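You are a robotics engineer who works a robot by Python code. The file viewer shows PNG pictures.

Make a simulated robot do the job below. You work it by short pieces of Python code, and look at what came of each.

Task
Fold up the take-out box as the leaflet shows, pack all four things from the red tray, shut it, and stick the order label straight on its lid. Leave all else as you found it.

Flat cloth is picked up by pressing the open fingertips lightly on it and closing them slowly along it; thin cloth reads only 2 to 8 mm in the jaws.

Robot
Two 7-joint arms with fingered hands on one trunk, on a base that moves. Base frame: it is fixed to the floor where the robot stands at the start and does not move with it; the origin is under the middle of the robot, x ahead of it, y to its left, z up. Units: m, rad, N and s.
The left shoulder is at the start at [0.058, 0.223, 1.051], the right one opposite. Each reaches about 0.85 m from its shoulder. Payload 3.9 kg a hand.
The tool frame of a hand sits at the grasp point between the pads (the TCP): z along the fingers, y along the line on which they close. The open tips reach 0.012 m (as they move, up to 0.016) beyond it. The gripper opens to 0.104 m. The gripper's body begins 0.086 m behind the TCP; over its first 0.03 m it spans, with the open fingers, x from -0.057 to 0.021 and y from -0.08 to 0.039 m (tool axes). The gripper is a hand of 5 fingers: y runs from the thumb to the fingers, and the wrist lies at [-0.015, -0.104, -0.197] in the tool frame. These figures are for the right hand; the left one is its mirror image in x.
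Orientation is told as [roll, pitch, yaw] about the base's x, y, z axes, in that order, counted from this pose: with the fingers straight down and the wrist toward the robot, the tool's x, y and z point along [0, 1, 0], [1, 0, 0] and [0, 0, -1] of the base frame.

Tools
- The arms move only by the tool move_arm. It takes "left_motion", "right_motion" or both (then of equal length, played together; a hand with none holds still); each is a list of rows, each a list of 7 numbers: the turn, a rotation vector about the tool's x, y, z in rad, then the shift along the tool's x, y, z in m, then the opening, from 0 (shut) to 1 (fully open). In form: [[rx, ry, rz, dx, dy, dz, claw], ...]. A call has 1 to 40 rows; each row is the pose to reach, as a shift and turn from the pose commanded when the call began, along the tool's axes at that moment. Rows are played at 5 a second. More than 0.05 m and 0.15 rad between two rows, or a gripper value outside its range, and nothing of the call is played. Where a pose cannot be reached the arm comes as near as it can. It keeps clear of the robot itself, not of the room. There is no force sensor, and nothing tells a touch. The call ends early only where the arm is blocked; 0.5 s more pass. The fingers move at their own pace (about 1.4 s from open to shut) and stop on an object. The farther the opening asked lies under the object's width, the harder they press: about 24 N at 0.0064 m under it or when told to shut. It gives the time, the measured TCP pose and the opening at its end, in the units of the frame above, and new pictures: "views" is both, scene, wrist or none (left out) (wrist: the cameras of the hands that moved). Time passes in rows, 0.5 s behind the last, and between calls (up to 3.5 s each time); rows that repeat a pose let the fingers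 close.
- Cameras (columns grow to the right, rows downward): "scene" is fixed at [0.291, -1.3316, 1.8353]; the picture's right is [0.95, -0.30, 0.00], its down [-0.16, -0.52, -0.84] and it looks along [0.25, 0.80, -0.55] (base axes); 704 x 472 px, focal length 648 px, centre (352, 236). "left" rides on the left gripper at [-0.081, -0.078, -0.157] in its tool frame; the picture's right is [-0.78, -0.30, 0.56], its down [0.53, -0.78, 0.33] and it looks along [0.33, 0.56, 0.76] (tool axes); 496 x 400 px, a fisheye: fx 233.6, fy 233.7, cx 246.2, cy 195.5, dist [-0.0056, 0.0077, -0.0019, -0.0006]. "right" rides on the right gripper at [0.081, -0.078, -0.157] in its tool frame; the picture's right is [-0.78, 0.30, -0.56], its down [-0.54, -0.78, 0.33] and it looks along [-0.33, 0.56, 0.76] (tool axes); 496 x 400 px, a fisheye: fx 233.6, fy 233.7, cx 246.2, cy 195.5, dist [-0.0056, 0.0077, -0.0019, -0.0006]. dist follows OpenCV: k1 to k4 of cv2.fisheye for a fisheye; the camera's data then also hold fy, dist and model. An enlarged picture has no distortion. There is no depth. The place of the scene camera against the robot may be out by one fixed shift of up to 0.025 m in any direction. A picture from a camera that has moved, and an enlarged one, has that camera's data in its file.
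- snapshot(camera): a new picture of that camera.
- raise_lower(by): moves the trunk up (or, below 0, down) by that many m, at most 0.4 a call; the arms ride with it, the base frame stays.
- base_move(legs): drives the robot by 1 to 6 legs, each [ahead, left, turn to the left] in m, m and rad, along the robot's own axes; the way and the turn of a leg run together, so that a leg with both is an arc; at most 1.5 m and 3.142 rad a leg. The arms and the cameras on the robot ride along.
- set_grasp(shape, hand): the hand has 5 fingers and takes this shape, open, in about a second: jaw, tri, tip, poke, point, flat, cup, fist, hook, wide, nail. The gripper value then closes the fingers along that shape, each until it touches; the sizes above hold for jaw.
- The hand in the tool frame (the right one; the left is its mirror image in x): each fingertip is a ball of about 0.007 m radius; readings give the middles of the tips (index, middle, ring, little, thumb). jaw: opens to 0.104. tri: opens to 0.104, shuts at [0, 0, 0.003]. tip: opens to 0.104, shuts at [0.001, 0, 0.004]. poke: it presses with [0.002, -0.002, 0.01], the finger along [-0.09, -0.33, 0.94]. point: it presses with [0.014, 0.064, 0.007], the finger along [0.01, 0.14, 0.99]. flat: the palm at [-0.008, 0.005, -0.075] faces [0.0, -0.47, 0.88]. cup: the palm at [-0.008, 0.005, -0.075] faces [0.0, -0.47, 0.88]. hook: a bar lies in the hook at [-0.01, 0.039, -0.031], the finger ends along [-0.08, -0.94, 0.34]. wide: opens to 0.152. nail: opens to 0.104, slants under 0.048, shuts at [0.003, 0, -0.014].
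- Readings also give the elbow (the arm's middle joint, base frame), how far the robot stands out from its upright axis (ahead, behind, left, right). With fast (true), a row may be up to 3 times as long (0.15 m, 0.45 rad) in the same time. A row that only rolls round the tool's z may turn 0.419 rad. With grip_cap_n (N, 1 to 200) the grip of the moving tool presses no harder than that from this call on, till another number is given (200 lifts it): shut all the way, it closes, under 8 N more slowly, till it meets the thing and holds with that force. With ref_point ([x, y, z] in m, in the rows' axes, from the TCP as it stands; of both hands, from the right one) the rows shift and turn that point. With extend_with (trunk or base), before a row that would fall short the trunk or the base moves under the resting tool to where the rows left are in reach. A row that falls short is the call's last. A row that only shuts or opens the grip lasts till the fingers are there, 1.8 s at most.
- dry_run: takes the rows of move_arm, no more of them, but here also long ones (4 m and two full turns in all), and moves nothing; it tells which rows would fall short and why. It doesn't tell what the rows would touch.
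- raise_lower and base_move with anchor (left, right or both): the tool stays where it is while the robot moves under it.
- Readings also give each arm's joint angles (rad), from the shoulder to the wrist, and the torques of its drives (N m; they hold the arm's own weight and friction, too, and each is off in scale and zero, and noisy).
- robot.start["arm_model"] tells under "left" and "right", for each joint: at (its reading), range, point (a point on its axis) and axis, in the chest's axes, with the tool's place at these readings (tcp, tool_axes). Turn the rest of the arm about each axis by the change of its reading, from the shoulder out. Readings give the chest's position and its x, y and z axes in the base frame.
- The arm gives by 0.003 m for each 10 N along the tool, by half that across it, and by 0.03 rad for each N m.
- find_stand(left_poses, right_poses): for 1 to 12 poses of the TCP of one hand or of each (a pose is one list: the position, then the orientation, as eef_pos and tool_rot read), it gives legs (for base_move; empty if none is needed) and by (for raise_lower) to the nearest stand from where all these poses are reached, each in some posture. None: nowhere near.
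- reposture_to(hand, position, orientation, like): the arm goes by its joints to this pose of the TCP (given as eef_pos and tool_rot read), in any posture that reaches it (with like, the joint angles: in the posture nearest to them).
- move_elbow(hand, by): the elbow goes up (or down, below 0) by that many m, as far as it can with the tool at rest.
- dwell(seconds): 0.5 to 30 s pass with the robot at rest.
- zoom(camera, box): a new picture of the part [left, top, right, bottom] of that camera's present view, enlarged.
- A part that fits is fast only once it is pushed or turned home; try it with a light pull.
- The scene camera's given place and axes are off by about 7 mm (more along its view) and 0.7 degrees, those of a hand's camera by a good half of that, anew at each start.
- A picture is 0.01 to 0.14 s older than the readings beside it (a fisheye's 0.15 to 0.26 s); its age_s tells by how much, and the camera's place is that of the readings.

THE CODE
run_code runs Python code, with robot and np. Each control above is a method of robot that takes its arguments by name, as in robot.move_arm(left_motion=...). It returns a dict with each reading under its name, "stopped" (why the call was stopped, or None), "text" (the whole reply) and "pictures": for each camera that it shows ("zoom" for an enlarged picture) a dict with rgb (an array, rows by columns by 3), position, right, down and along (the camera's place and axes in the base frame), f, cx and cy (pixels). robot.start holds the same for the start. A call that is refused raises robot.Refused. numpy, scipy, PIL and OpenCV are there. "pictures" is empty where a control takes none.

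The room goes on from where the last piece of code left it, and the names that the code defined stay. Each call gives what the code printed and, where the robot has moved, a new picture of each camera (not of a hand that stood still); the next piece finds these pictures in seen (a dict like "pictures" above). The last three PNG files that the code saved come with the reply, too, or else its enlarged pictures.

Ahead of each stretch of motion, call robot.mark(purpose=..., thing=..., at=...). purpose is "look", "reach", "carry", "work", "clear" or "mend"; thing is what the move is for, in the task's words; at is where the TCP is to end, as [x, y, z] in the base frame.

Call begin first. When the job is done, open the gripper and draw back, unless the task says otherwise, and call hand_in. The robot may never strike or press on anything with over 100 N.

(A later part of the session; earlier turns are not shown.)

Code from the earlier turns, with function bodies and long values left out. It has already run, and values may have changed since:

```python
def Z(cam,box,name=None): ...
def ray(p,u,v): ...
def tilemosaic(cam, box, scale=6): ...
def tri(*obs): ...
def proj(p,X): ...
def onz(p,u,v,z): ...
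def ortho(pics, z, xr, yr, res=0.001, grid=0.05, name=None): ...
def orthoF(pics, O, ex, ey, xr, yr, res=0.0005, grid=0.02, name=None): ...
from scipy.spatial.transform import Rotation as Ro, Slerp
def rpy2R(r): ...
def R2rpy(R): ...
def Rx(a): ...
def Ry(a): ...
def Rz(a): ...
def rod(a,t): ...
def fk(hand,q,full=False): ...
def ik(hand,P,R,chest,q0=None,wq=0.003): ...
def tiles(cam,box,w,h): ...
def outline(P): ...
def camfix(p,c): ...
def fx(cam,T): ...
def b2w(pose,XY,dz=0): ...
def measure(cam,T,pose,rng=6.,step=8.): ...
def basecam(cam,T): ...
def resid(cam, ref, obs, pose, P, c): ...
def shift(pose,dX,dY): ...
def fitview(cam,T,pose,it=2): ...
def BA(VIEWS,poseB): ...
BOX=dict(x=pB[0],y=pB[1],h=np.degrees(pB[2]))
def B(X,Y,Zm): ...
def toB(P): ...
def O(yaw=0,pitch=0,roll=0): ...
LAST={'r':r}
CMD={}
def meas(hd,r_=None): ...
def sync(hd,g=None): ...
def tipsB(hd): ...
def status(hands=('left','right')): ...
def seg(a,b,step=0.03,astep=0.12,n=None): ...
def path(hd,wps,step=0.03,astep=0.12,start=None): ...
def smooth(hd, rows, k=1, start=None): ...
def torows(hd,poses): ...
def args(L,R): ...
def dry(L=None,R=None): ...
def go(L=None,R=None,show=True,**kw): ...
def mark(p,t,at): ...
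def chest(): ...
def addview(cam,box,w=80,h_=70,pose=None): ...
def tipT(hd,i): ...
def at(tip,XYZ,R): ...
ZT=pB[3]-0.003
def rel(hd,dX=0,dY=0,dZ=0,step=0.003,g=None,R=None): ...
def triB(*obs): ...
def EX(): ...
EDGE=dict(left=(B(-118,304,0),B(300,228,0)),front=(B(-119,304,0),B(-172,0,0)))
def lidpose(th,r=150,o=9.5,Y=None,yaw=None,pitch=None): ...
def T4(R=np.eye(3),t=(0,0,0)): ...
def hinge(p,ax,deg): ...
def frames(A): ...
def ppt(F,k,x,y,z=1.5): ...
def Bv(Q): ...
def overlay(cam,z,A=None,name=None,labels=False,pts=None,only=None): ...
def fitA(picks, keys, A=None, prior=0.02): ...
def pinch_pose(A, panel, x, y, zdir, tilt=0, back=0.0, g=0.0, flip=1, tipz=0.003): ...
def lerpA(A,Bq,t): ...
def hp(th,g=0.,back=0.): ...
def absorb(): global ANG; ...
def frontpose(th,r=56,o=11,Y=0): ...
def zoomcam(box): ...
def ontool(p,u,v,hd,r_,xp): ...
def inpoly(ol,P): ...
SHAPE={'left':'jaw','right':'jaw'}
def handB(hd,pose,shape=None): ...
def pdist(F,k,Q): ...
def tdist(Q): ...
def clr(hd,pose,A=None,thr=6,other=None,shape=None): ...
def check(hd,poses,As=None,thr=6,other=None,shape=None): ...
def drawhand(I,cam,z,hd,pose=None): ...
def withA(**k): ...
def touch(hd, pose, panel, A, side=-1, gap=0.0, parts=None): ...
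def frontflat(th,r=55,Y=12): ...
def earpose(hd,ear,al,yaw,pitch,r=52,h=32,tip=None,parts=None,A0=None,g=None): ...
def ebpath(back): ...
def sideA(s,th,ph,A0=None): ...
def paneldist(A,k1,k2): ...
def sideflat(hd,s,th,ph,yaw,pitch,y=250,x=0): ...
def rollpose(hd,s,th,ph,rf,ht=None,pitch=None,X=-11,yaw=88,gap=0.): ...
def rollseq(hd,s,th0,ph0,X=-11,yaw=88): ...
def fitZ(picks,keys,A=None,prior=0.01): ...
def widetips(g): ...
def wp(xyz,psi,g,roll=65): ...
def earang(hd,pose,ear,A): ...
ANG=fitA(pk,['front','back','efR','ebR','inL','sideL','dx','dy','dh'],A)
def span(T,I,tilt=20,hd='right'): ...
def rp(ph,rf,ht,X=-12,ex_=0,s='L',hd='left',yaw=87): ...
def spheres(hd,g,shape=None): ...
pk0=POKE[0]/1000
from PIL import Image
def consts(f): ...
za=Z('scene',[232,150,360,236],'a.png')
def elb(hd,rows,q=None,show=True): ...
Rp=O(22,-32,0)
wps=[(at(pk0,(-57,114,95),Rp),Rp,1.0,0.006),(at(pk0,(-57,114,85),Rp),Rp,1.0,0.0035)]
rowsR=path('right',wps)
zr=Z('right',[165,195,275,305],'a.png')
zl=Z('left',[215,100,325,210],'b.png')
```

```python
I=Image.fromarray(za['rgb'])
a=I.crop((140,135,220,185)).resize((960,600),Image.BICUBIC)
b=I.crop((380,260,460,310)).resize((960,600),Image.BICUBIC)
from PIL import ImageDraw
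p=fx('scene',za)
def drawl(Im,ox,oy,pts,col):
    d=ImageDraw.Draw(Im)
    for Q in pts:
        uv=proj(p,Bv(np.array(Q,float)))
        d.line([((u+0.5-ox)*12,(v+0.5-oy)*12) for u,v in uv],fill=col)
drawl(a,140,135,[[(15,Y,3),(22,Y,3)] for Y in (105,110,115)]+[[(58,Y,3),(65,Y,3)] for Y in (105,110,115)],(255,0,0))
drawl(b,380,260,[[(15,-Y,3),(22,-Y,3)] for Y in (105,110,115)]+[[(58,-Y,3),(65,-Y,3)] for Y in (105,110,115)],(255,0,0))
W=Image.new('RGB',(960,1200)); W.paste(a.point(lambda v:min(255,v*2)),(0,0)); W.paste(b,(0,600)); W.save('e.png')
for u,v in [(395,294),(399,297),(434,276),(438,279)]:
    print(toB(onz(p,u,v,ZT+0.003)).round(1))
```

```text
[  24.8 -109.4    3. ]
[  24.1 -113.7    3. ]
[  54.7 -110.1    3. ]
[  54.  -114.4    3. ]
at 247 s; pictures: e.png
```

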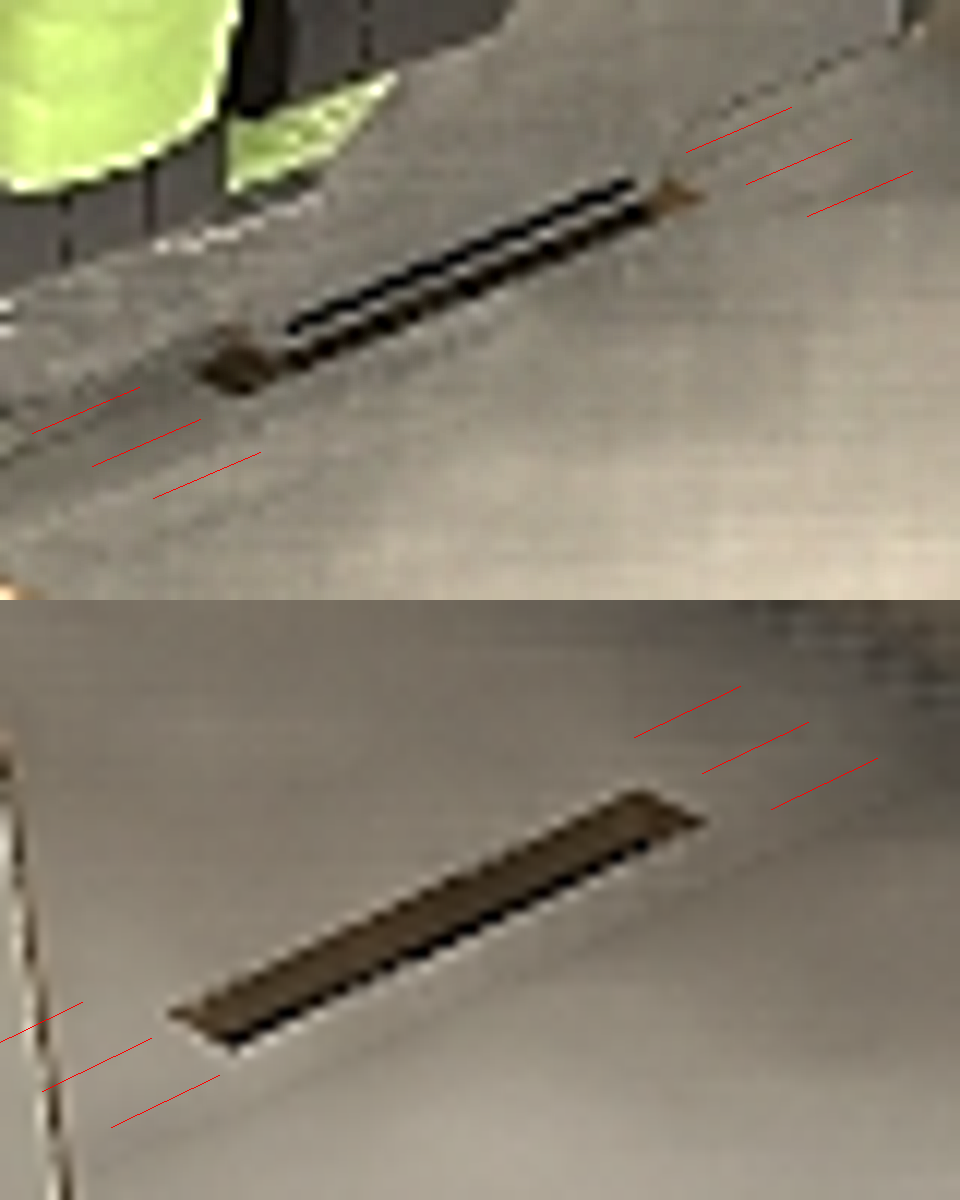

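```python
z4=Z('scene',[316,214,354,240],'a.png')
I=Image.fromarray(za['rgb'])
I.crop((465,365,665,472)).resize((1400,749),Image.BICUBIC).save('b.png')
```

```text
at 247 s; pictures: a.png, b.png
```

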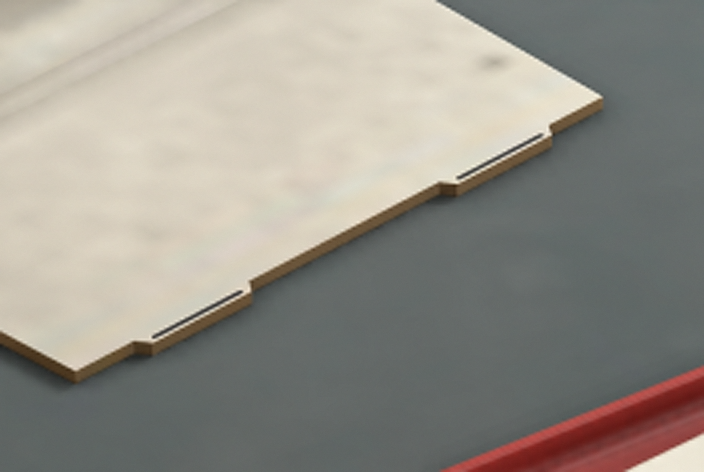

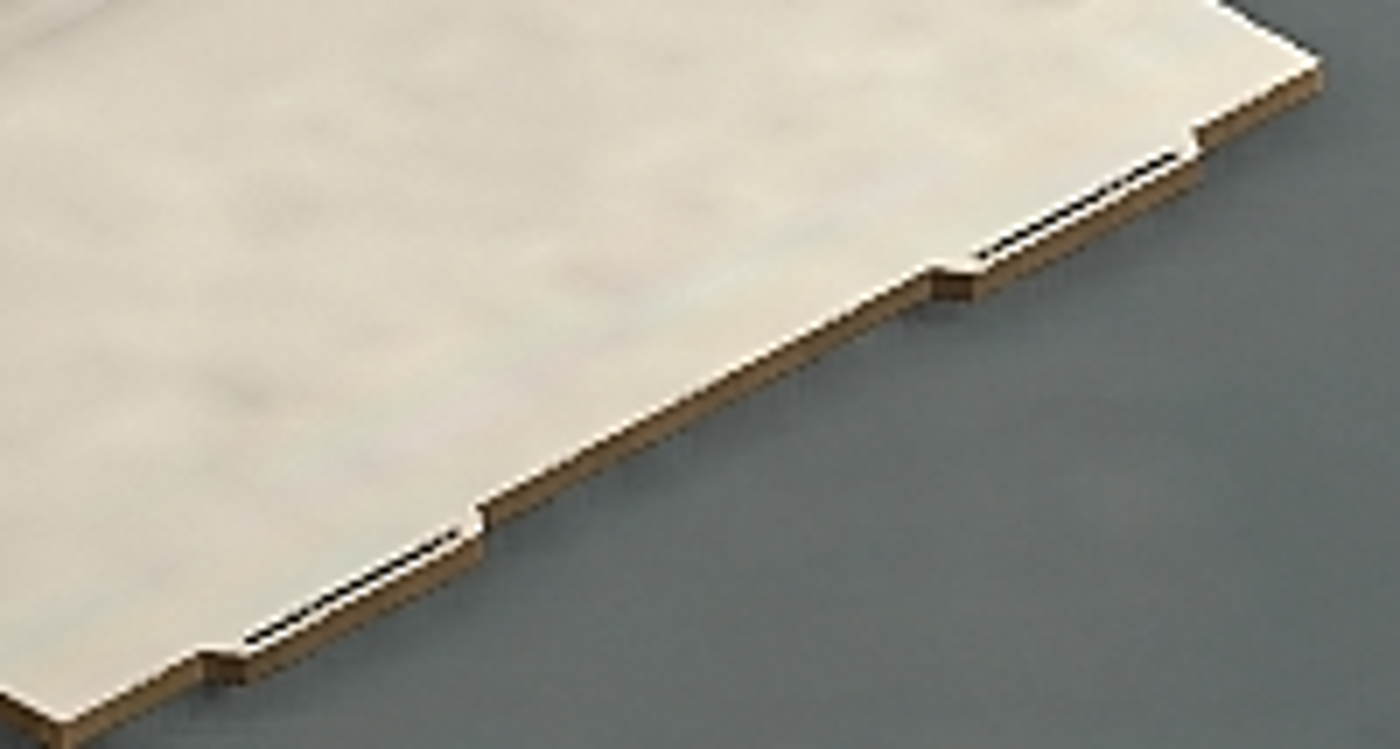

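```python
rowsR=rel('right',dZ=-4.5,step=0.0016)
rowsL=[CMD['left']]*len(rowsR)
mark('work','left rim of the take-out box: press the tabs into the slots',rowsR[-1][0])
go(rowsL,rowsR,grip_cap_n=4)
z2=Z('right',[205,210,260,265],'a.png')
z3=Z('left',[215,100,325,210],'b.png')
zc=Z('scene',[236,150,284,182],'c.png')
```

```text
t 248.3 stopped None
left tcp [ -7.6 116.3  24.9] err [ 0.8 -0.6  2.1] rot err [-0.  -0.1 -0.3] w 0.0098 q [ 1.25  0.48 -0.65  1.04  1.61 -1.7  -1.3 ]
   index [-14.  104.2  22.1] middle [  1.8 102.9  23.8] thumb [ -6.4 126.   21.3] tq [12.89, 1.54, 2.92, 3.46, 1.23, 0.1, 0.04]
right tcp [-62.9 108.2  88.4] err [-1.6 -2.1  6.8] rot err [ 0.8 -0.1  0.1] w 0.0 q [ 1.49  0.03 -1.54  1.75  0.14 -1.37  1.43]
   index [-61.  111.6  86.3] middle [-85.7  88.8 125.9] thumb [-87.4 105.  121.3] tq [8.81, -0.53, 2.67, -0.14, 1.32, 0.19, -0.13]
at 249 s; pictures: scene, left, a.png, b.png, c.png
```

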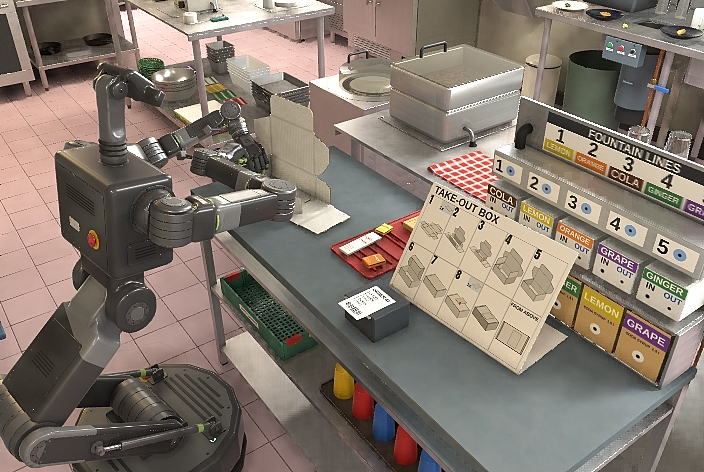

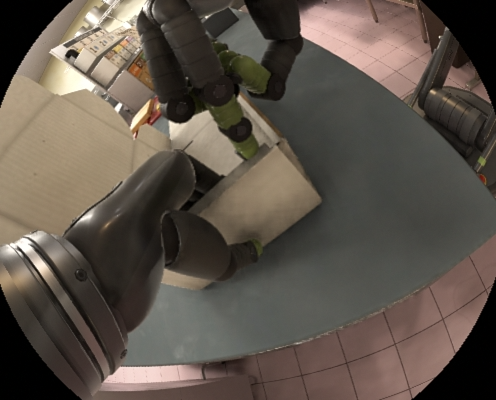

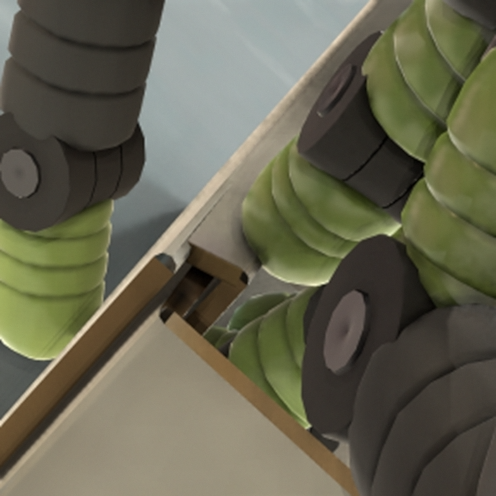

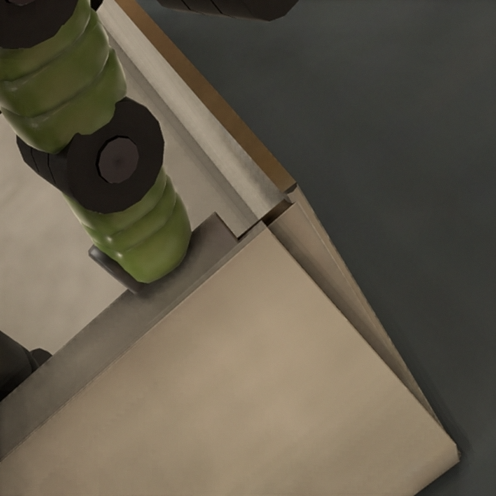

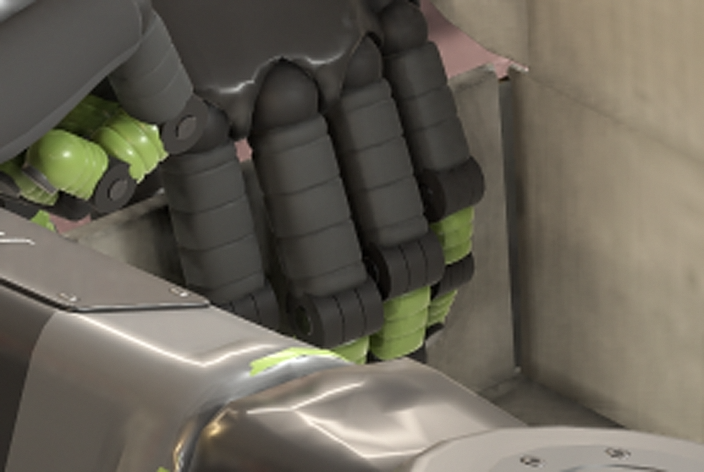

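```python
zc0=zc
P,R,_=CMD['left']
rowsL=[(P,R,0.14),(P,R,0.18),(P,R,0.22),(P,R,0.22)]
mark('work','left inner flap: let the tabs find the slots',P)
go(rowsL,None,grip_cap_n=8); status(['right'])
z2=Z('right',[205,210,260,265],'a.png')
z3=Z('left',[215,100,325,210],'b.png')
zc=Z('scene',[236,150,284,182],'c.png')
```

```text
t 250.8 stopped None
left tcp [ -7.4 116.2  25. ] err [ 1.  -0.7  2.2] rot err [-0.  -0.1 -0.3] w 0.0228 q [ 1.25  0.48 -0.65  1.04  1.61 -1.7  -1.3 ]
   index [-15.   98.3  23.2] middle [ 1.  95.6 23.6] thumb [ -4.7 134.   19. ] tq [12.96, 1.64, 2.98, 3.31, 1.32, 0.05, 0.05]
t 250.8 stopped None
right tcp [-62.5 108.   88. ] err [-1.2 -2.3  6.4] rot err [ 0.8 -0.1  0.1] w 0.0 q [ 1.5   0.03 -1.54  1.75  0.14 -1.37  1.43]
   index [-60.5 111.4  85.9] middle [-85.3  88.7 125.5] thumb [-87.  104.8 120.9] tq [8.97, -1.09, 2.87, 0.15, 1.16, 0.22, -0.12]
at 251 s; pictures: scene, left, a.png, b.png, c.png
```

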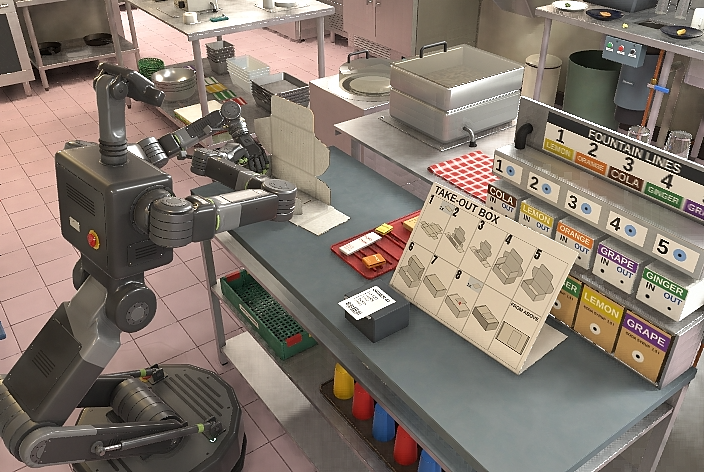

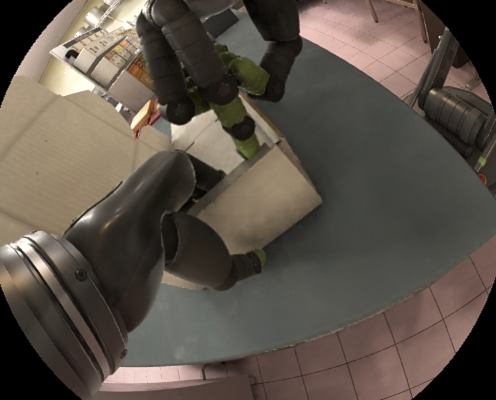

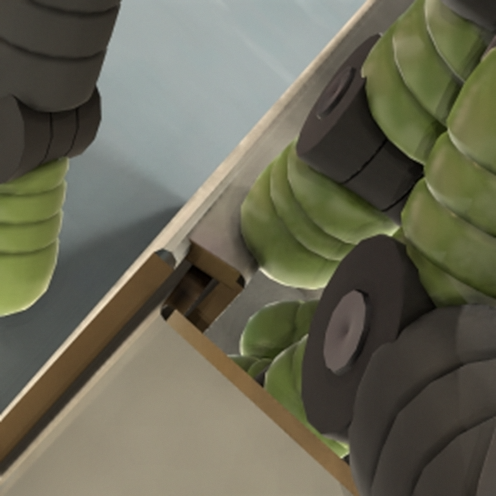

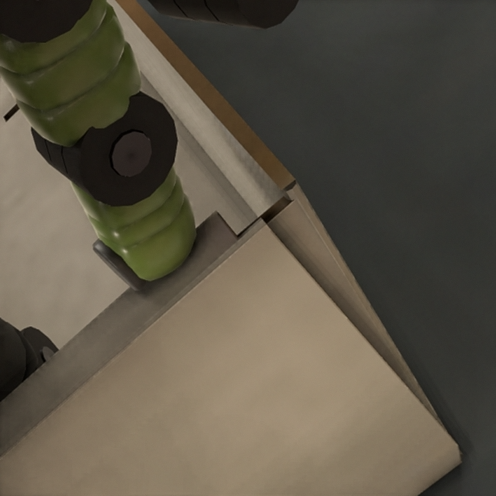

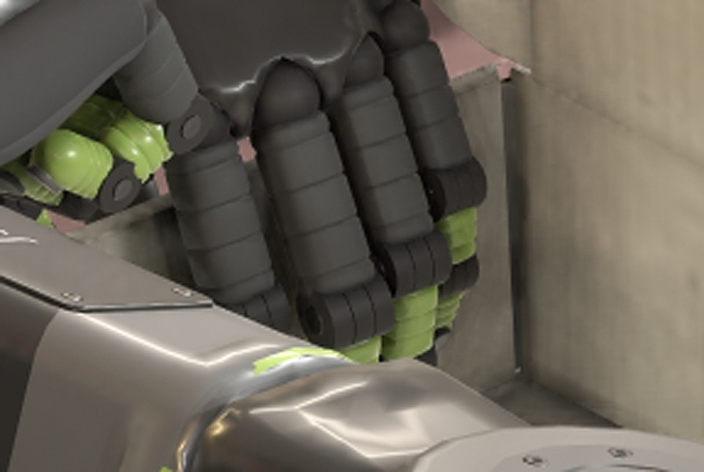

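```python
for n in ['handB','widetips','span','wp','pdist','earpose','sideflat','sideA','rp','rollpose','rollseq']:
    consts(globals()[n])
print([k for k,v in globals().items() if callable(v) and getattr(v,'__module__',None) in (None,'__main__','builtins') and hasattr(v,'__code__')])
for sh,g in [('wide',1.0),('wide',0.6),('wide',0.3),('jaw',1.0),('jaw',0.0),('flat',1.0)]:
    try:
        n,Q,r_=handB('right',(B(0,0,0),Rz(BOX['h']),g),sh)
        print(sh,g,len(n),[(a,Q[i].round(0).tolist(),r_[i]) for i,a in enumerate(n) if 'tip' in a])
    except Exception as e: print(sh,g,'ERR',e)
for k,v in EDGE.items(): print(k,[toB(x).round(0) for x in v])
```

```text
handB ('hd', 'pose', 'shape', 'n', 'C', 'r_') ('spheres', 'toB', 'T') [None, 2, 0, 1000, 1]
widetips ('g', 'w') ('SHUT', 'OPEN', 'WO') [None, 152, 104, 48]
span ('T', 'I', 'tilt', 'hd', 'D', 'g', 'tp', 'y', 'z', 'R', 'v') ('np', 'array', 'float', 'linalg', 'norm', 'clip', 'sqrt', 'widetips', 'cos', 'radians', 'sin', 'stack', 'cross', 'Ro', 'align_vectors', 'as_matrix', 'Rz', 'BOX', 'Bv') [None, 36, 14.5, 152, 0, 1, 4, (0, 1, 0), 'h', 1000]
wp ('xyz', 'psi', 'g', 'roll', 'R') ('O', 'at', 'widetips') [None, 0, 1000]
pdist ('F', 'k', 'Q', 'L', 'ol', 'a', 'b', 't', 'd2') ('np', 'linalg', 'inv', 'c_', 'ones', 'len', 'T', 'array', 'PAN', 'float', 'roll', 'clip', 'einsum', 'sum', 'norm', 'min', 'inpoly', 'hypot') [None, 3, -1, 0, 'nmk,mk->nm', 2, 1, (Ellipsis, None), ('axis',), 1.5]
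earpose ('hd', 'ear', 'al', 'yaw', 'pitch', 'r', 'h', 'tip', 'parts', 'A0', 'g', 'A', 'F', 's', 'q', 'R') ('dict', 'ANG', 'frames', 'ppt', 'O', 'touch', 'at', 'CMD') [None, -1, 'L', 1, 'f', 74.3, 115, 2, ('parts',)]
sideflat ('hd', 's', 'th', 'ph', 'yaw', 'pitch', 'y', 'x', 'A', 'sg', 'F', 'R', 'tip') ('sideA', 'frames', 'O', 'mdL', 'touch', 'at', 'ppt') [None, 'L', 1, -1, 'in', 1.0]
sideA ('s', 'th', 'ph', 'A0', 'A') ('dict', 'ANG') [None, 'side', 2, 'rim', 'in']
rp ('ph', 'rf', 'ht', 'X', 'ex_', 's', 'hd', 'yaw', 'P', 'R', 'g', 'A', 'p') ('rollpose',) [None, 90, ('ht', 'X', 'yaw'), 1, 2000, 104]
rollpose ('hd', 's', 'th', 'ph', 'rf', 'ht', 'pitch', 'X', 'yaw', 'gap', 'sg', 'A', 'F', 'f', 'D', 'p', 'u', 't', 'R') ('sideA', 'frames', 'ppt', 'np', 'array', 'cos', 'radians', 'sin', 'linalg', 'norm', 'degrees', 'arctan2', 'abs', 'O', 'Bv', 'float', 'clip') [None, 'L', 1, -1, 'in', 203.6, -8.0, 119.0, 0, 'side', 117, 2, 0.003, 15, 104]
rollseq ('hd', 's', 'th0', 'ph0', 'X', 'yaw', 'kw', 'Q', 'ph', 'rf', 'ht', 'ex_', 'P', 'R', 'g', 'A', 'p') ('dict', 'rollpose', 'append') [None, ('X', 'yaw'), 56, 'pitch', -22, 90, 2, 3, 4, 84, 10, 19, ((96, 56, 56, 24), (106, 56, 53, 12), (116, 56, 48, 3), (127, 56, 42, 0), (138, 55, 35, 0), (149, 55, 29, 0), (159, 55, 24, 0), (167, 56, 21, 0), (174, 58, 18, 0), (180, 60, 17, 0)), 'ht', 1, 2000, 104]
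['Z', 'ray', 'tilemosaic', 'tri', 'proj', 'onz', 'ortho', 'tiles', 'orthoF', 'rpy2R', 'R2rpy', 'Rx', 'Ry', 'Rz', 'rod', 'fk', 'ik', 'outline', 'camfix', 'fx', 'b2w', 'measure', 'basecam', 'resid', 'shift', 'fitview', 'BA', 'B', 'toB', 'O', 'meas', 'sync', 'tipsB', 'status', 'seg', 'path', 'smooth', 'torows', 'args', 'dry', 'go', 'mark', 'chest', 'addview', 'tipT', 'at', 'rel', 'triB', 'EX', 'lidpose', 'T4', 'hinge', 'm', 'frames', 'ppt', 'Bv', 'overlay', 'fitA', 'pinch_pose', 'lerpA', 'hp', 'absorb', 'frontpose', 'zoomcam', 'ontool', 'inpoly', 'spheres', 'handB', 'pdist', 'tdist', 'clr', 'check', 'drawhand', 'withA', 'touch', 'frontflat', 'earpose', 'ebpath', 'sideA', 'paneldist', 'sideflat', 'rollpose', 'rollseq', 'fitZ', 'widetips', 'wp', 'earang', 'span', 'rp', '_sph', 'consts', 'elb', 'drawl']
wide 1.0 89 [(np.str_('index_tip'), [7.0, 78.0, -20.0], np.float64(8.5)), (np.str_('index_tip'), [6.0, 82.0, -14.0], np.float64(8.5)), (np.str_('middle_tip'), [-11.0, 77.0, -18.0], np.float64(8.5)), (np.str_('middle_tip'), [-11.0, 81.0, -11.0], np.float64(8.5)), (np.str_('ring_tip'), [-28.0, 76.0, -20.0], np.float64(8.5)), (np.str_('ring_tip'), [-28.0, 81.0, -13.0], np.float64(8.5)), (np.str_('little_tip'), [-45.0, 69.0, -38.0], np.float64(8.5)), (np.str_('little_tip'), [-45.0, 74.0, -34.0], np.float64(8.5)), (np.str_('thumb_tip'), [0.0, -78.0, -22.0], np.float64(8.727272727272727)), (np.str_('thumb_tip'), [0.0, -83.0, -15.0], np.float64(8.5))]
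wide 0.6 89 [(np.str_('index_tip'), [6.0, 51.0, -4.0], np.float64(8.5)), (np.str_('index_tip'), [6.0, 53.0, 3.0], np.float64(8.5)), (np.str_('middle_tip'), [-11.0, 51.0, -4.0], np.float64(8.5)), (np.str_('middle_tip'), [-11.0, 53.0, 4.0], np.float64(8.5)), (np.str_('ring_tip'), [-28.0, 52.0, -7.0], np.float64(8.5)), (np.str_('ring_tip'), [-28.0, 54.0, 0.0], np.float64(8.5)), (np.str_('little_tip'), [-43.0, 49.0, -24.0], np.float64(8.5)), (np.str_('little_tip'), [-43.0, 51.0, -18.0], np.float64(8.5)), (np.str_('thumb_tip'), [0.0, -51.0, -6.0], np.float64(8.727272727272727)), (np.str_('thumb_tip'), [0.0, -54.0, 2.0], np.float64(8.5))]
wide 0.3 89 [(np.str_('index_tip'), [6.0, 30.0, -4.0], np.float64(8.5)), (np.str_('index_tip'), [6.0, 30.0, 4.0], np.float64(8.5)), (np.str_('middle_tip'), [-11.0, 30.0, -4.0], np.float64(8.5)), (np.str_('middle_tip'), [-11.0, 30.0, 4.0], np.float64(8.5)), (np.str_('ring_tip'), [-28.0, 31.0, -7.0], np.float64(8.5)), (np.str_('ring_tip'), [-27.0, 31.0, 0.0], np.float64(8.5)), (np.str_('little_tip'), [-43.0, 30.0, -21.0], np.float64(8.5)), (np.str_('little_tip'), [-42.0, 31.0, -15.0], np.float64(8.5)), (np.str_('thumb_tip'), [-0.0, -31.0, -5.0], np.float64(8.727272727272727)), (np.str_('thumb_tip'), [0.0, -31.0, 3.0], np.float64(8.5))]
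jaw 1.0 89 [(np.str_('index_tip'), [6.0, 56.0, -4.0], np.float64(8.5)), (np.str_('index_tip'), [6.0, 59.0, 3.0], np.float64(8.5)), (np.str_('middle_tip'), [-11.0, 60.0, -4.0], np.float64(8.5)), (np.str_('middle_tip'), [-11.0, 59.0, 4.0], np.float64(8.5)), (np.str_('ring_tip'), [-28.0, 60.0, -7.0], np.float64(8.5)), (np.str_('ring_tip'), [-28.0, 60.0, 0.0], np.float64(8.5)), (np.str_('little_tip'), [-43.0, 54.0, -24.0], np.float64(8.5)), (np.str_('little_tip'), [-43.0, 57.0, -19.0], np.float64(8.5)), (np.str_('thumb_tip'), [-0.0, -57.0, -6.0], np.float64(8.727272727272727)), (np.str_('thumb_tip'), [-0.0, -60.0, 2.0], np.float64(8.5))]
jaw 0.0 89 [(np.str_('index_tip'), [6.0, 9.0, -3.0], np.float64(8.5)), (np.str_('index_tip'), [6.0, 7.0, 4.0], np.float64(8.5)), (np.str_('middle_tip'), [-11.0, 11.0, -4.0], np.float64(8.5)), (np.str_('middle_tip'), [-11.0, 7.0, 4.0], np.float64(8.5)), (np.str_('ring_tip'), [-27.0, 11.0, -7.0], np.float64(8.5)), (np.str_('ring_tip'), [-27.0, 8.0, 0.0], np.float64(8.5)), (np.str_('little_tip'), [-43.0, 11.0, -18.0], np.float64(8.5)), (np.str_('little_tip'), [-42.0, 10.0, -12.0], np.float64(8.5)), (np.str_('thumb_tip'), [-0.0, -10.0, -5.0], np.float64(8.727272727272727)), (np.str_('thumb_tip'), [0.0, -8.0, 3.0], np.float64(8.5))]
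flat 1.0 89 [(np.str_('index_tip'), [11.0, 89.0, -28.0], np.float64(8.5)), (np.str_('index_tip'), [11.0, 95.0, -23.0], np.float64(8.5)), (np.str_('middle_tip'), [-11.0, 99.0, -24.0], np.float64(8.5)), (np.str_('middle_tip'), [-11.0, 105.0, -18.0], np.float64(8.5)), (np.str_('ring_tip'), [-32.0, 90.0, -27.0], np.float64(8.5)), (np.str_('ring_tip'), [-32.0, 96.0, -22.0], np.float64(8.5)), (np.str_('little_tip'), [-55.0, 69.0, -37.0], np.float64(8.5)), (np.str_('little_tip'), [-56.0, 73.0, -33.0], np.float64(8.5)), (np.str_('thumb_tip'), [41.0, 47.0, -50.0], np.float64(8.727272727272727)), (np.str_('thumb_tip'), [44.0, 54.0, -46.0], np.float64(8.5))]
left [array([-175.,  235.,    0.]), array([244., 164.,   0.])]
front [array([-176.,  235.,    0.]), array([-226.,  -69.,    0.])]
at 251 s; pictures: none, as the robot has not moved
```

```python
zc1=zc
rowsR=path('right',[(at(pk0,(-60,112,97),Rp),Rp,1.0,0.009),(at(pk0,(-72,98,112),Rp),Rp,1.0,0.015)])
mark('clear','left rim of the take-out box',rowsR[-1][0])
go(None,rowsR)
z2=Z('right',[190,205,270,285],'a.png')
z3=Z('left',[215,100,325,210],'b.png')
zc=Z('scene',[236,150,284,182],'c.png')
```

```text
t 252.0 stopped None
right tcp [-77.7  90.8 113.8] err [-1.4 -3.5  0.7] rot err [ 0.2  0.2 -0.1] w 0.0 q [ 1.52  0.06 -1.49  1.86  0.2  -1.45  1.4 ]
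   index [-78.1  93.8 110.8] middle [-100.2   71.8  151.7] thumb [-101.9   87.9  146.9] tq [14.68, -0.51, 7.68, 0.76, -1.13, 0.15, -0.02]
at 252 s; pictures: scene, right, a.png, b.png, c.png
```

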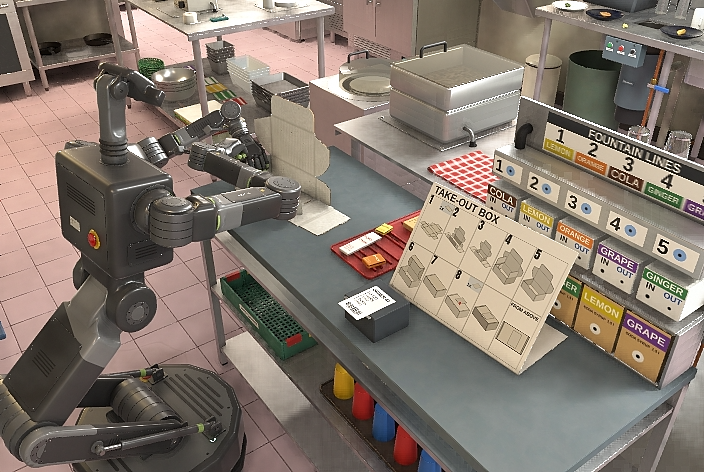

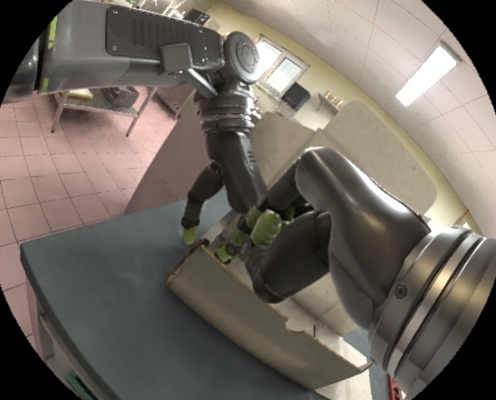

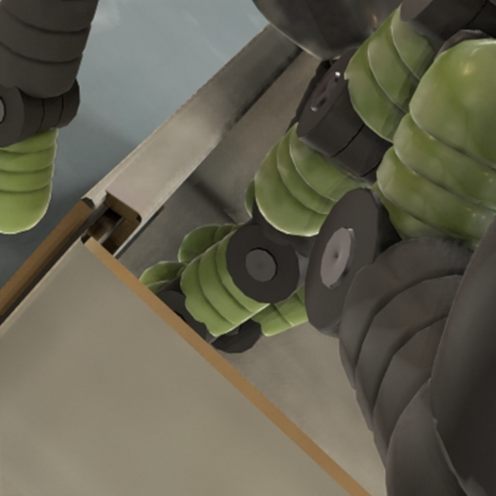

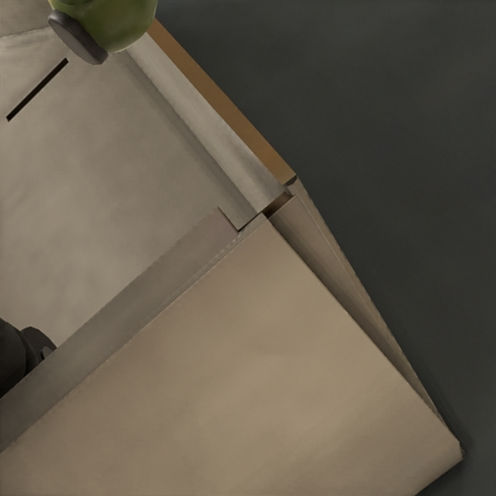

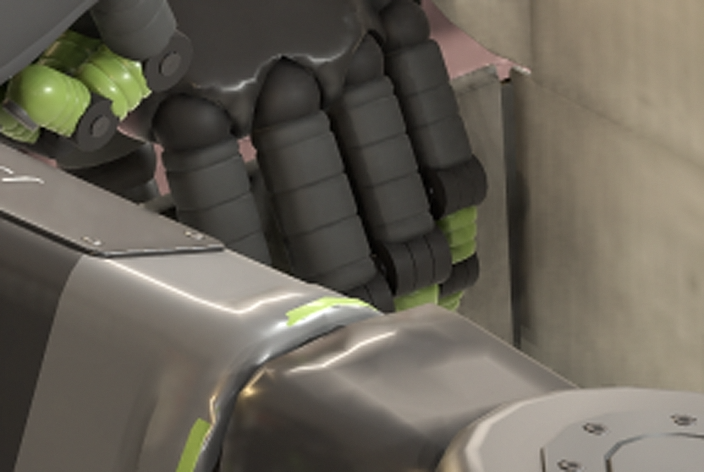

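```python
ANG.update(rimL=85,inL=95)
Re=O(0,0,65)
def earsolve(ab,af,r=52,Zt=51,X0=None):
    A=withA(ebR=ab,efR=af); F=frames(A)
    def f(x):
        P=B(x[0],x[1],Zt); n,Q,r_=handB('right',(P,Re,x[2]),'wide')
        fi=np.array([('thumb' not in a) and ('tip' in a or a in('index','middle','ring','little')) for a in n]); th=np.array(['thumb' in a for a in n])
        db=(pdist(F,'ebR',Q)-r_)[fi].min(); df=(pdist(F,'efR',Q)-r_)[th].min()
        return db,df,Q,n
    return f,F
print(pdist(frames(ANG),'ebR',np.array([[90,-160,50.],[70,-160,50.]])))
def earwide(ab,af,r=50,Zt=51,gap=0.0):
    A=withA(ebR=ab,efR=af); F=frames(A)
    # ball centres that touch the outer faces
    cb=ppt(F,'ebR',74.3+Zt+4,-115-r,-8.0-gap); cf=ppt(F,'efR',-74.3-Zt+2,-115-r,-8.0-gap)
    return cb,cf
for a in (3.6,20,42,60,80,100,124): print(a,[x.round(0) for x in earwide(a,max(a,42))])
for g in (1,.9,.8,.7,.6,.5,.4,.3,.2): print(g,(widetips(g)[[0,4]]*1000).round(0).tolist())
print(Ro.from_matrix(Rz(BOX['h']).T@CMD['left'][1]@O(0,0,0).T@Rz(BOX['h'])).as_euler('ZYX',degrees=True))
```

```text
[13.64779446  3.26451045]
3.6 [array([  84., -165.,   56.]), array([ -52., -159.,   53.])]
20 [array([  70., -165.,   57.]), array([ -52., -159.,   53.])]
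42 [array([  52., -159.,   58.]), array([ -52., -159.,   53.])]
60 [array([  40., -148.,   59.]), array([ -40., -148.,   54.])]
80 [array([  31., -133.,   60.]), array([ -31., -133.,   54.])]
100 [array([  27., -116.,   60.]), array([ -28., -116.,   55.])]
124 [array([ 31., -95.,  60.]), array([-32., -95.,  54.])]
1 [[6300.0, 82400.0, -13700.0], [300.0, -83200.0, -15300.0]]
0.9 [[6205.0, 74990.0, -8412.0], [205.0, -75853.0, -9822.0]]
0.8 [[6110.0, 67580.0, -3123.0], [110.0, -68507.0, -4343.0]]
0.7 [[6015.0, 60170.0, 2165.0], [15.0, -61160.0, 1135.0]]
0.6 [[6000.0, 52600.0, 3123.0], [0.0, -53600.0, 2123.0]]
0.5 [[6000.0, 45000.0, 3269.0], [0.0, -46000.0, 2269.0]]
0.4 [[6000.0, 37400.0, 3415.0], [0.0, -38400.0, 2415.0]]
0.3 [[6000.0, 29800.0, 3562.0], [0.0, -30800.0, 2562.0]]
0.2 [[6000.0, 22200.0, 3708.0], [0.0, -23200.0, 2708.0]]
[-97.28874063  -7.63777695   0.        ]
at 252 s; pictures: none, as the robot has not moved
```

```python
Rm=O(10,-15,35)
wps=[(B(-75,20,135),O(18,-26,10),1.0,0.04),(B(-55,-130,135),Rm,1.0,0.045),(B(-5,-225,85),Re,1.0,0.04),(B(9,-225,62),Re,1.0,0.025)]
rowsR=smooth('right',path('right',wps,astep=0.14))
RL=O(-89,-8,0)
PL=B(-4,113.5,62)
n=len(rowsR)
rowsL=seg((CMD['left'][0],CMD['left'][1],0.3),(PL,RL,0.3),n=5); rowsL+= [rowsL[-1]]*(n-5)
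check('right',rowsR,thr=15); check('left',rowsL[:5],thr=3)
print(clr('right',rowsR[-1],thr=25,shape='wide'))
elb('right',rowsR[::3]); dry(rowsL,rowsR); print(n)
```

```text
{}
(array([-211., -334.,  193.]), 0.0, 0.57)
(array([-260., -467.,  186.]), 0.0, 0.42)
(array([-333., -547.,  185.]), 0.1, 0.51)
(array([-367., -560.,  153.]), 0.1, 0.73)
(array([-367., -544.,  121.]), 0.1, 0.91)
every row is in reach
left fingertips at the last pose, as now bent (base frame): [[0.557, 0.6, 0.853], [0.572, 0.607, 0.853], [0.585, 0.615, 0.857], [0.599, 0.622, 0.87], [0.544, 0.635, 0.849]]
right fingertips at the last pose, as now bent (base frame): [[0.72, 0.327, 0.854], [0.741, 0.281, 0.864], [0.745, 0.267, 0.853], [0.749, 0.256, 0.844], [0.736, 0.292, 0.875]]
13
at 252 s; pictures: scene
```

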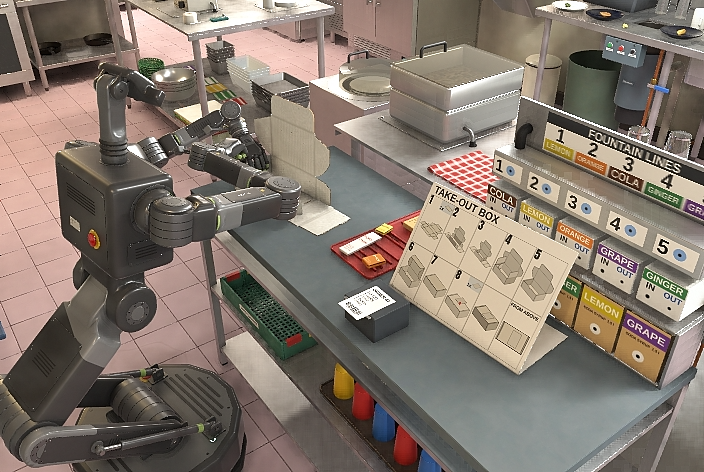

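```python
wps=[(B(-75,20,135),O(18,-26,10),1.0,0.04),(B(-55,-120,138),Rm,1.0,0.045),(B(-8,-205,92),Re,1.0,0.04),(B(9,-207,62),Re,1.0,0.025)]
rowsR=smooth('right',path('right',wps,astep=0.14))
n=len(rowsR)
rowsL=seg((CMD['left'][0],CMD['left'][1],0.3),(PL,RL,0.3),n=5); rowsL+= [rowsL[-1]]*(n-5)
check('right',rowsR,thr=15); print(clr('right',rowsR[-1],thr=25,shape='wide'))
mark('reach','right corner ears of the take-out box',rowsR[-1][0])
go(rowsL,rowsR)
print(toB(LAST['r']['right_elbow']).round(0))
zc=Z('scene',[236,150,284,182],'c.png')
za=Z('scene',[232,150,360,236],'a.png')
```

```text
{}
t 255.8 stopped None
left tcp [ -4.3 113.   62.7] err [-0.3 -0.5  0.7] rot err [ 0.2 -0.1 -0.3] w 0.0309 q [ 1.26  0.52 -0.61  1.15  1.6  -1.66 -1.1 ]
   index [-10.3  90.2  61.4] middle [ 6.9 90.  62.3] thumb [ -4.8 135.   56.4] tq [13.18, 1.03, 3.18, 3.21, 1.23, 0.21, 0.06]
right tcp [   6.8 -209.5   61.3] err [-2.2 -2.5 -0.7] rot err [-0.1  0.1 -0.1] w 0.0 q [ 1.05  0.94 -1.01  1.64  1.83 -0.44  0.61]
   index [   6.1 -205.4   62.2] middle [   3.1 -255.9   72.9] thumb [   4.4 -243.5   84.3] tq [13.43, 5.48, 7.4, 2.27, 0.06, 0.94, 0.02]
[-360. -550.  138.]
at 256 s; pictures: scene, right, left, c.png, a.png
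```

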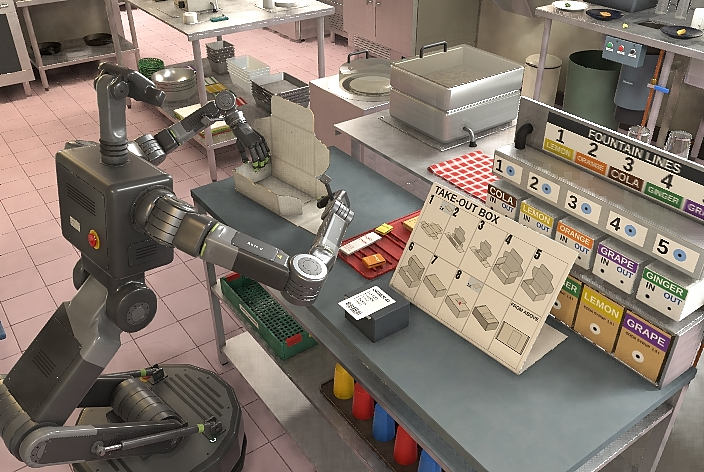

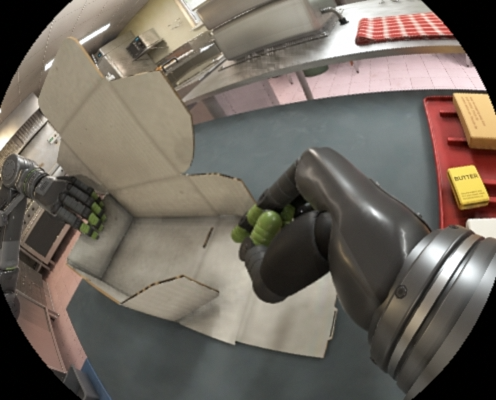

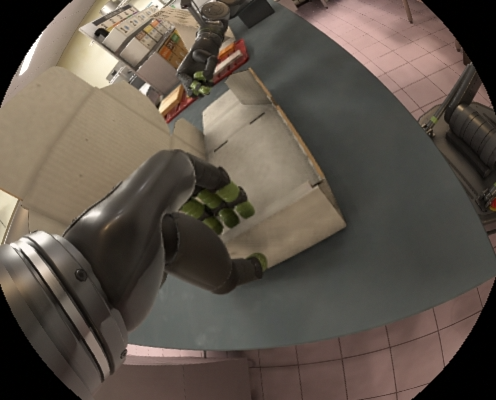

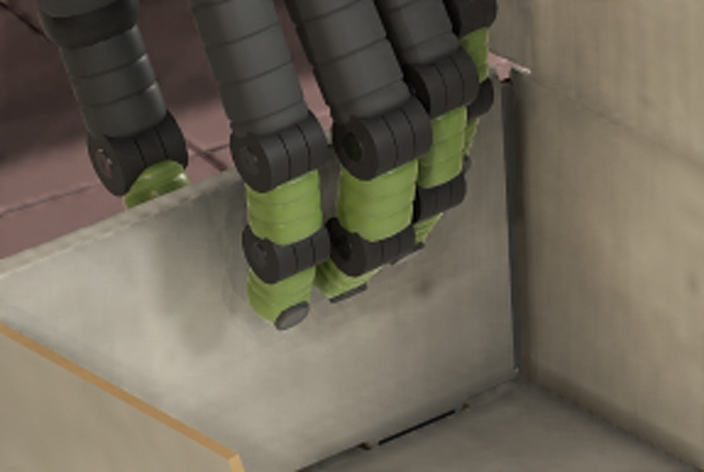

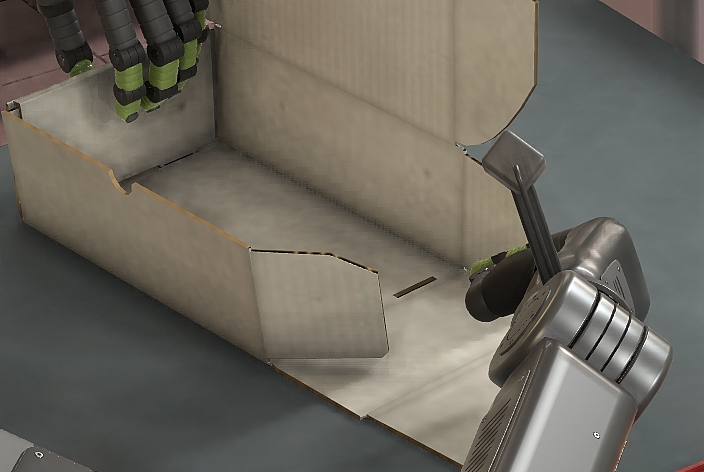

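```python
VT=[]
VT.append(('right',Z('right',[400,80,496,260],'t1.png')))
zr=Z('right',[160,160,350,370],'b.png')
zl=Z('left',[190,55,370,260],'d.png')
pk=[('scene',za,250,248,'front',-152.3,-115),('scene',za,271,362,'floor',-74.3,-117),
('scene',za,463,149,'back',152.7,-115),('scene',za,22,221,'front',-74.3,115),('scene',za,216,25,'back',152.7,115),('scene',za,362,417,'sideR',-75.4,-196.5),
('scene',za,379,272,'efR',-134,-185.1),('scene',za,4,110,'front',-152.3,115)]
A1=fitA(pk,['dx','dy','dh','front','back','efR'],ANG)
overlay('right',zr,A1,'b.png'); overlay('left',zl,A1,'d.png')
```

```text
{'dx': np.float64(0.7), 'dy': np.float64(1.2), 'dh': np.float64(-0.4), 'front': np.float64(85.2), 'back': np.float64(86.9), 'efR': np.float64(41.3)} res [0.9 0.8 0.8 2.1 0.9 0.6 0.1 0.5]
at 256 s; pictures: t1.png, b.png, d.png
```

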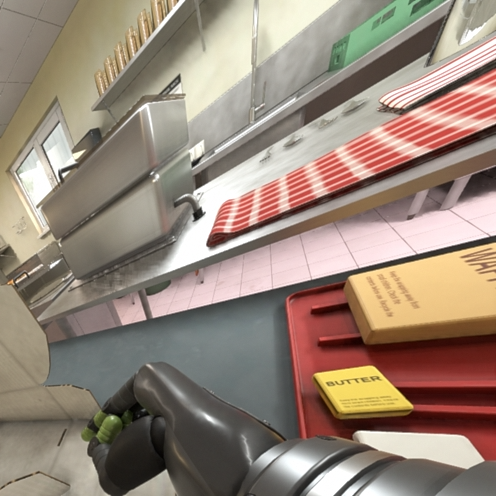

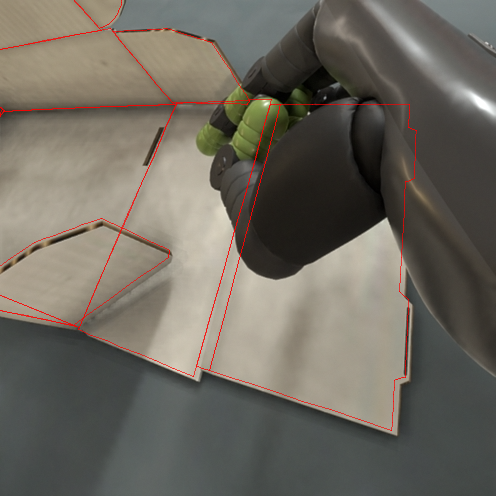

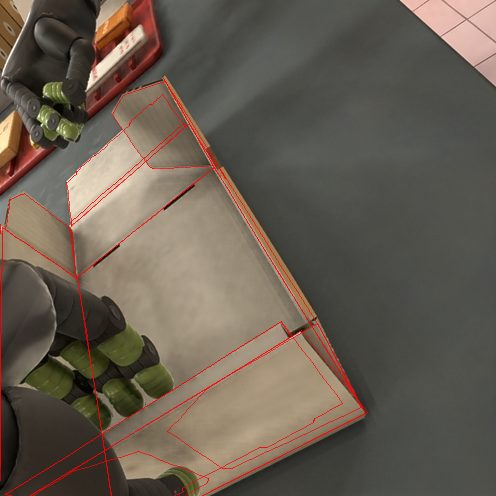

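```python
ANG.update(A1); absorb()
mark('reach','right corner ears of the take-out box',B(9,-160,55))
r=robot.set_grasp(shape='wide',hand='right'); LAST['r']=r; SHAPE['right']='wide'
CMD['right']=(CMD['right'][0],CMD['right'][1],1.0)
Re=O(0,0,65)
def wrow(Xc,Yi,g,Zi=56):
    t=widetips(g)[0]/1000; t=np.array([t[0],0,t[2]])
    return (at(t,(Xc,Yi,Zi),Re),Re,g)
seq=[(10,-190,1.0,3.6,41),(10,-168,0.98,3.6,41),(10,-165,0.88,3.6,41),(8,-164,0.76,18,41),(4,-162,0.67,30,41),(0,-159,0.59,42,42),(0,-154,0.5,52,52),(0,-148,0.43,60,60)]
rowsR=[wrow(*s[:3]) for s in seq]
check('right',rowsR,[withA(ebR=s[3],efR=s[4]) for s in seq],thr=6)
PL=B(-4,114.2,62); RL=O(-90,-8,0)
rowsL=[(PL,RL,0.15)]+[(PL,RL,0.0)]*(len(rowsR)-1)
print(toB(CMD['right'][0]),toB(rowsR[0][0]))
t=dry(rowsL,rowsR)
```

```text
1 [  10. -159.   45.] {'ebR': 'index -5, middle -2, index_tip 3'}
2 [  10. -161.   47.] {'ebR': 'index -8, middle -6, index_tip -4'}
3 [   8. -166.   50.] {'ebR': 'index -2, index_tip -0, middle 2'}
4 [   4. -167.   52.] {'efR': 'thumb_tip 5', 'ebR': 'index_tip 0, index 2, middle_tip 4'}
5 [   0. -164.   52.] {'efR': 'thumb_tip 3', 'ebR': 'index_tip 1, middle_tip 6'}
6 [  -0. -159.   52.] {'efR': 'thumb_tip 4', 'ebR': 'index_tip 1'}
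7 [   0. -154.   52.] {'efR': 'thumb_tip 3', 'ebR': 'index_tip -0, middle_tip 6'}
[   9.62318124 -208.11456549   62.        ] [  10.         -180.24607837   44.50039076]
every row is in reach
left fingertips at the last pose, as now bent (base frame): [[0.558, 0.598, 0.853], [0.574, 0.605, 0.854], [0.587, 0.613, 0.858], [0.601, 0.62, 0.871], [0.543, 0.641, 0.848]]
right fingertips at the last pose, as now bent (base frame): [[0.756, 0.413, 0.853], [0.761, 0.407, 0.838], [0.765, 0.398, 0.824], [0.772, 0.373, 0.817], [0.613, 0.334, 0.847]]
at 257 s; pictures: scene, right
```

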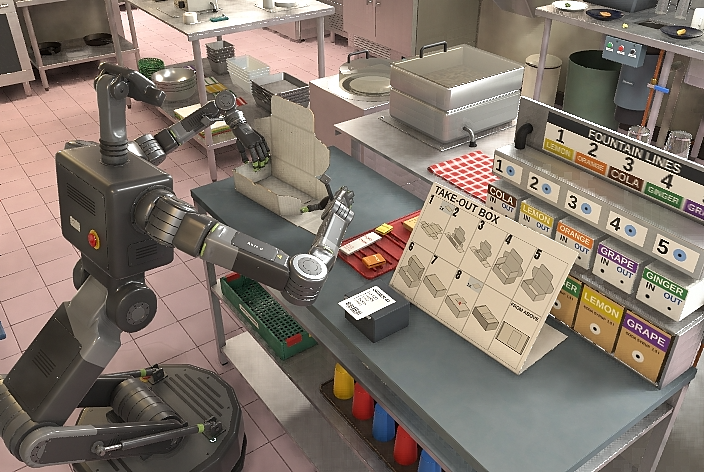

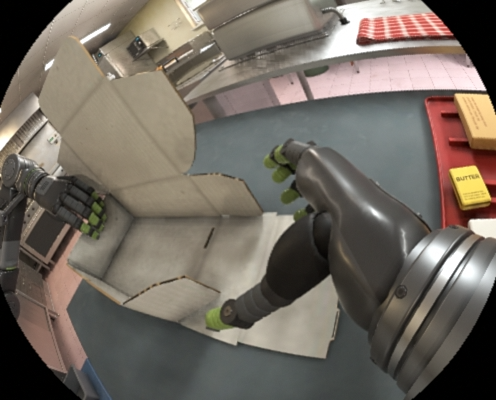

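```python
seq=[(18,-195,1.0,3.6,41),(21,-170,1.0,3.6,41),(20,-165,0.88,3.6,41),(11,-164,0.76,18,41),(4,-162,0.67,30,41),(0,-159,0.58,42,42),(0,-154,0.49,52,52),(0,-148,0.42,60,60)]
rowsR=[wrow(*s[:3]) for s in seq]
check('right',rowsR,[withA(ebR=s[3],efR=s[4]) for s in seq],thr=3)
mark('work','right corner ears of the take-out box',rowsR[-1][0])
go(rowsL,rowsR,grip_cap_n=15)
za=Z('scene',[232,150,360,236],'a.png')
zr=Z('right',[130,130,340,340],'b.png')
zl=Z('left',[190,55,370,260],'d.png')
```

```text
2 [  20. -161.   47.] {'ebR': 'index -1, middle 1'}
3 [  11. -166.   50.] {'ebR': 'index 0, index_tip 2'}
4 [   4. -167.   52.] {'ebR': 'index_tip 0, index 2'}
5 [   0. -164.   52.] {'efR': 'thumb_tip 2', 'ebR': 'index_tip 0'}
6 [  -0. -160.   52.] {'ebR': 'index_tip 0'}
7 [  -0. -154.   52.] {'efR': 'thumb_tip 2', 'ebR': 'index_tip -1'}
t 258.9 stopped None
left tcp [ -3.2 113.9  63.4] err [ 0.8 -0.3  1.4] rot err [ 0.5 -0.1 -0.3] w 0.0031 q [ 1.28  0.51 -0.62  1.12  1.61 -1.68 -1.13]
   index [ -9.8 106.6  60.4] middle [  8.8 105.5  61.4] thumb [ -4.2 125.1  58.8] tq [12.83, 0.48, 2.98, 2.88, 1.25, 0.44, 0.19]
right tcp [  -0.5 -156.1   52.6] err [-0.5 -2.5  0.6] rot err [-0.1 -0.   0.1] w 0.0969 q [ 1.14  0.88 -1.17  1.7   1.51 -0.33  0.96]
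   index [  64.6 -155.3   58.7] middle [  56.9 -157.2   41.1] thumb [ -47.8 -152.6   51.1] tq [13.71, 3.38, 7.29, 2.63, 0.09, 1.03, -0.08]
at 259 s; pictures: scene, right, left, a.png, b.png, d.png
```

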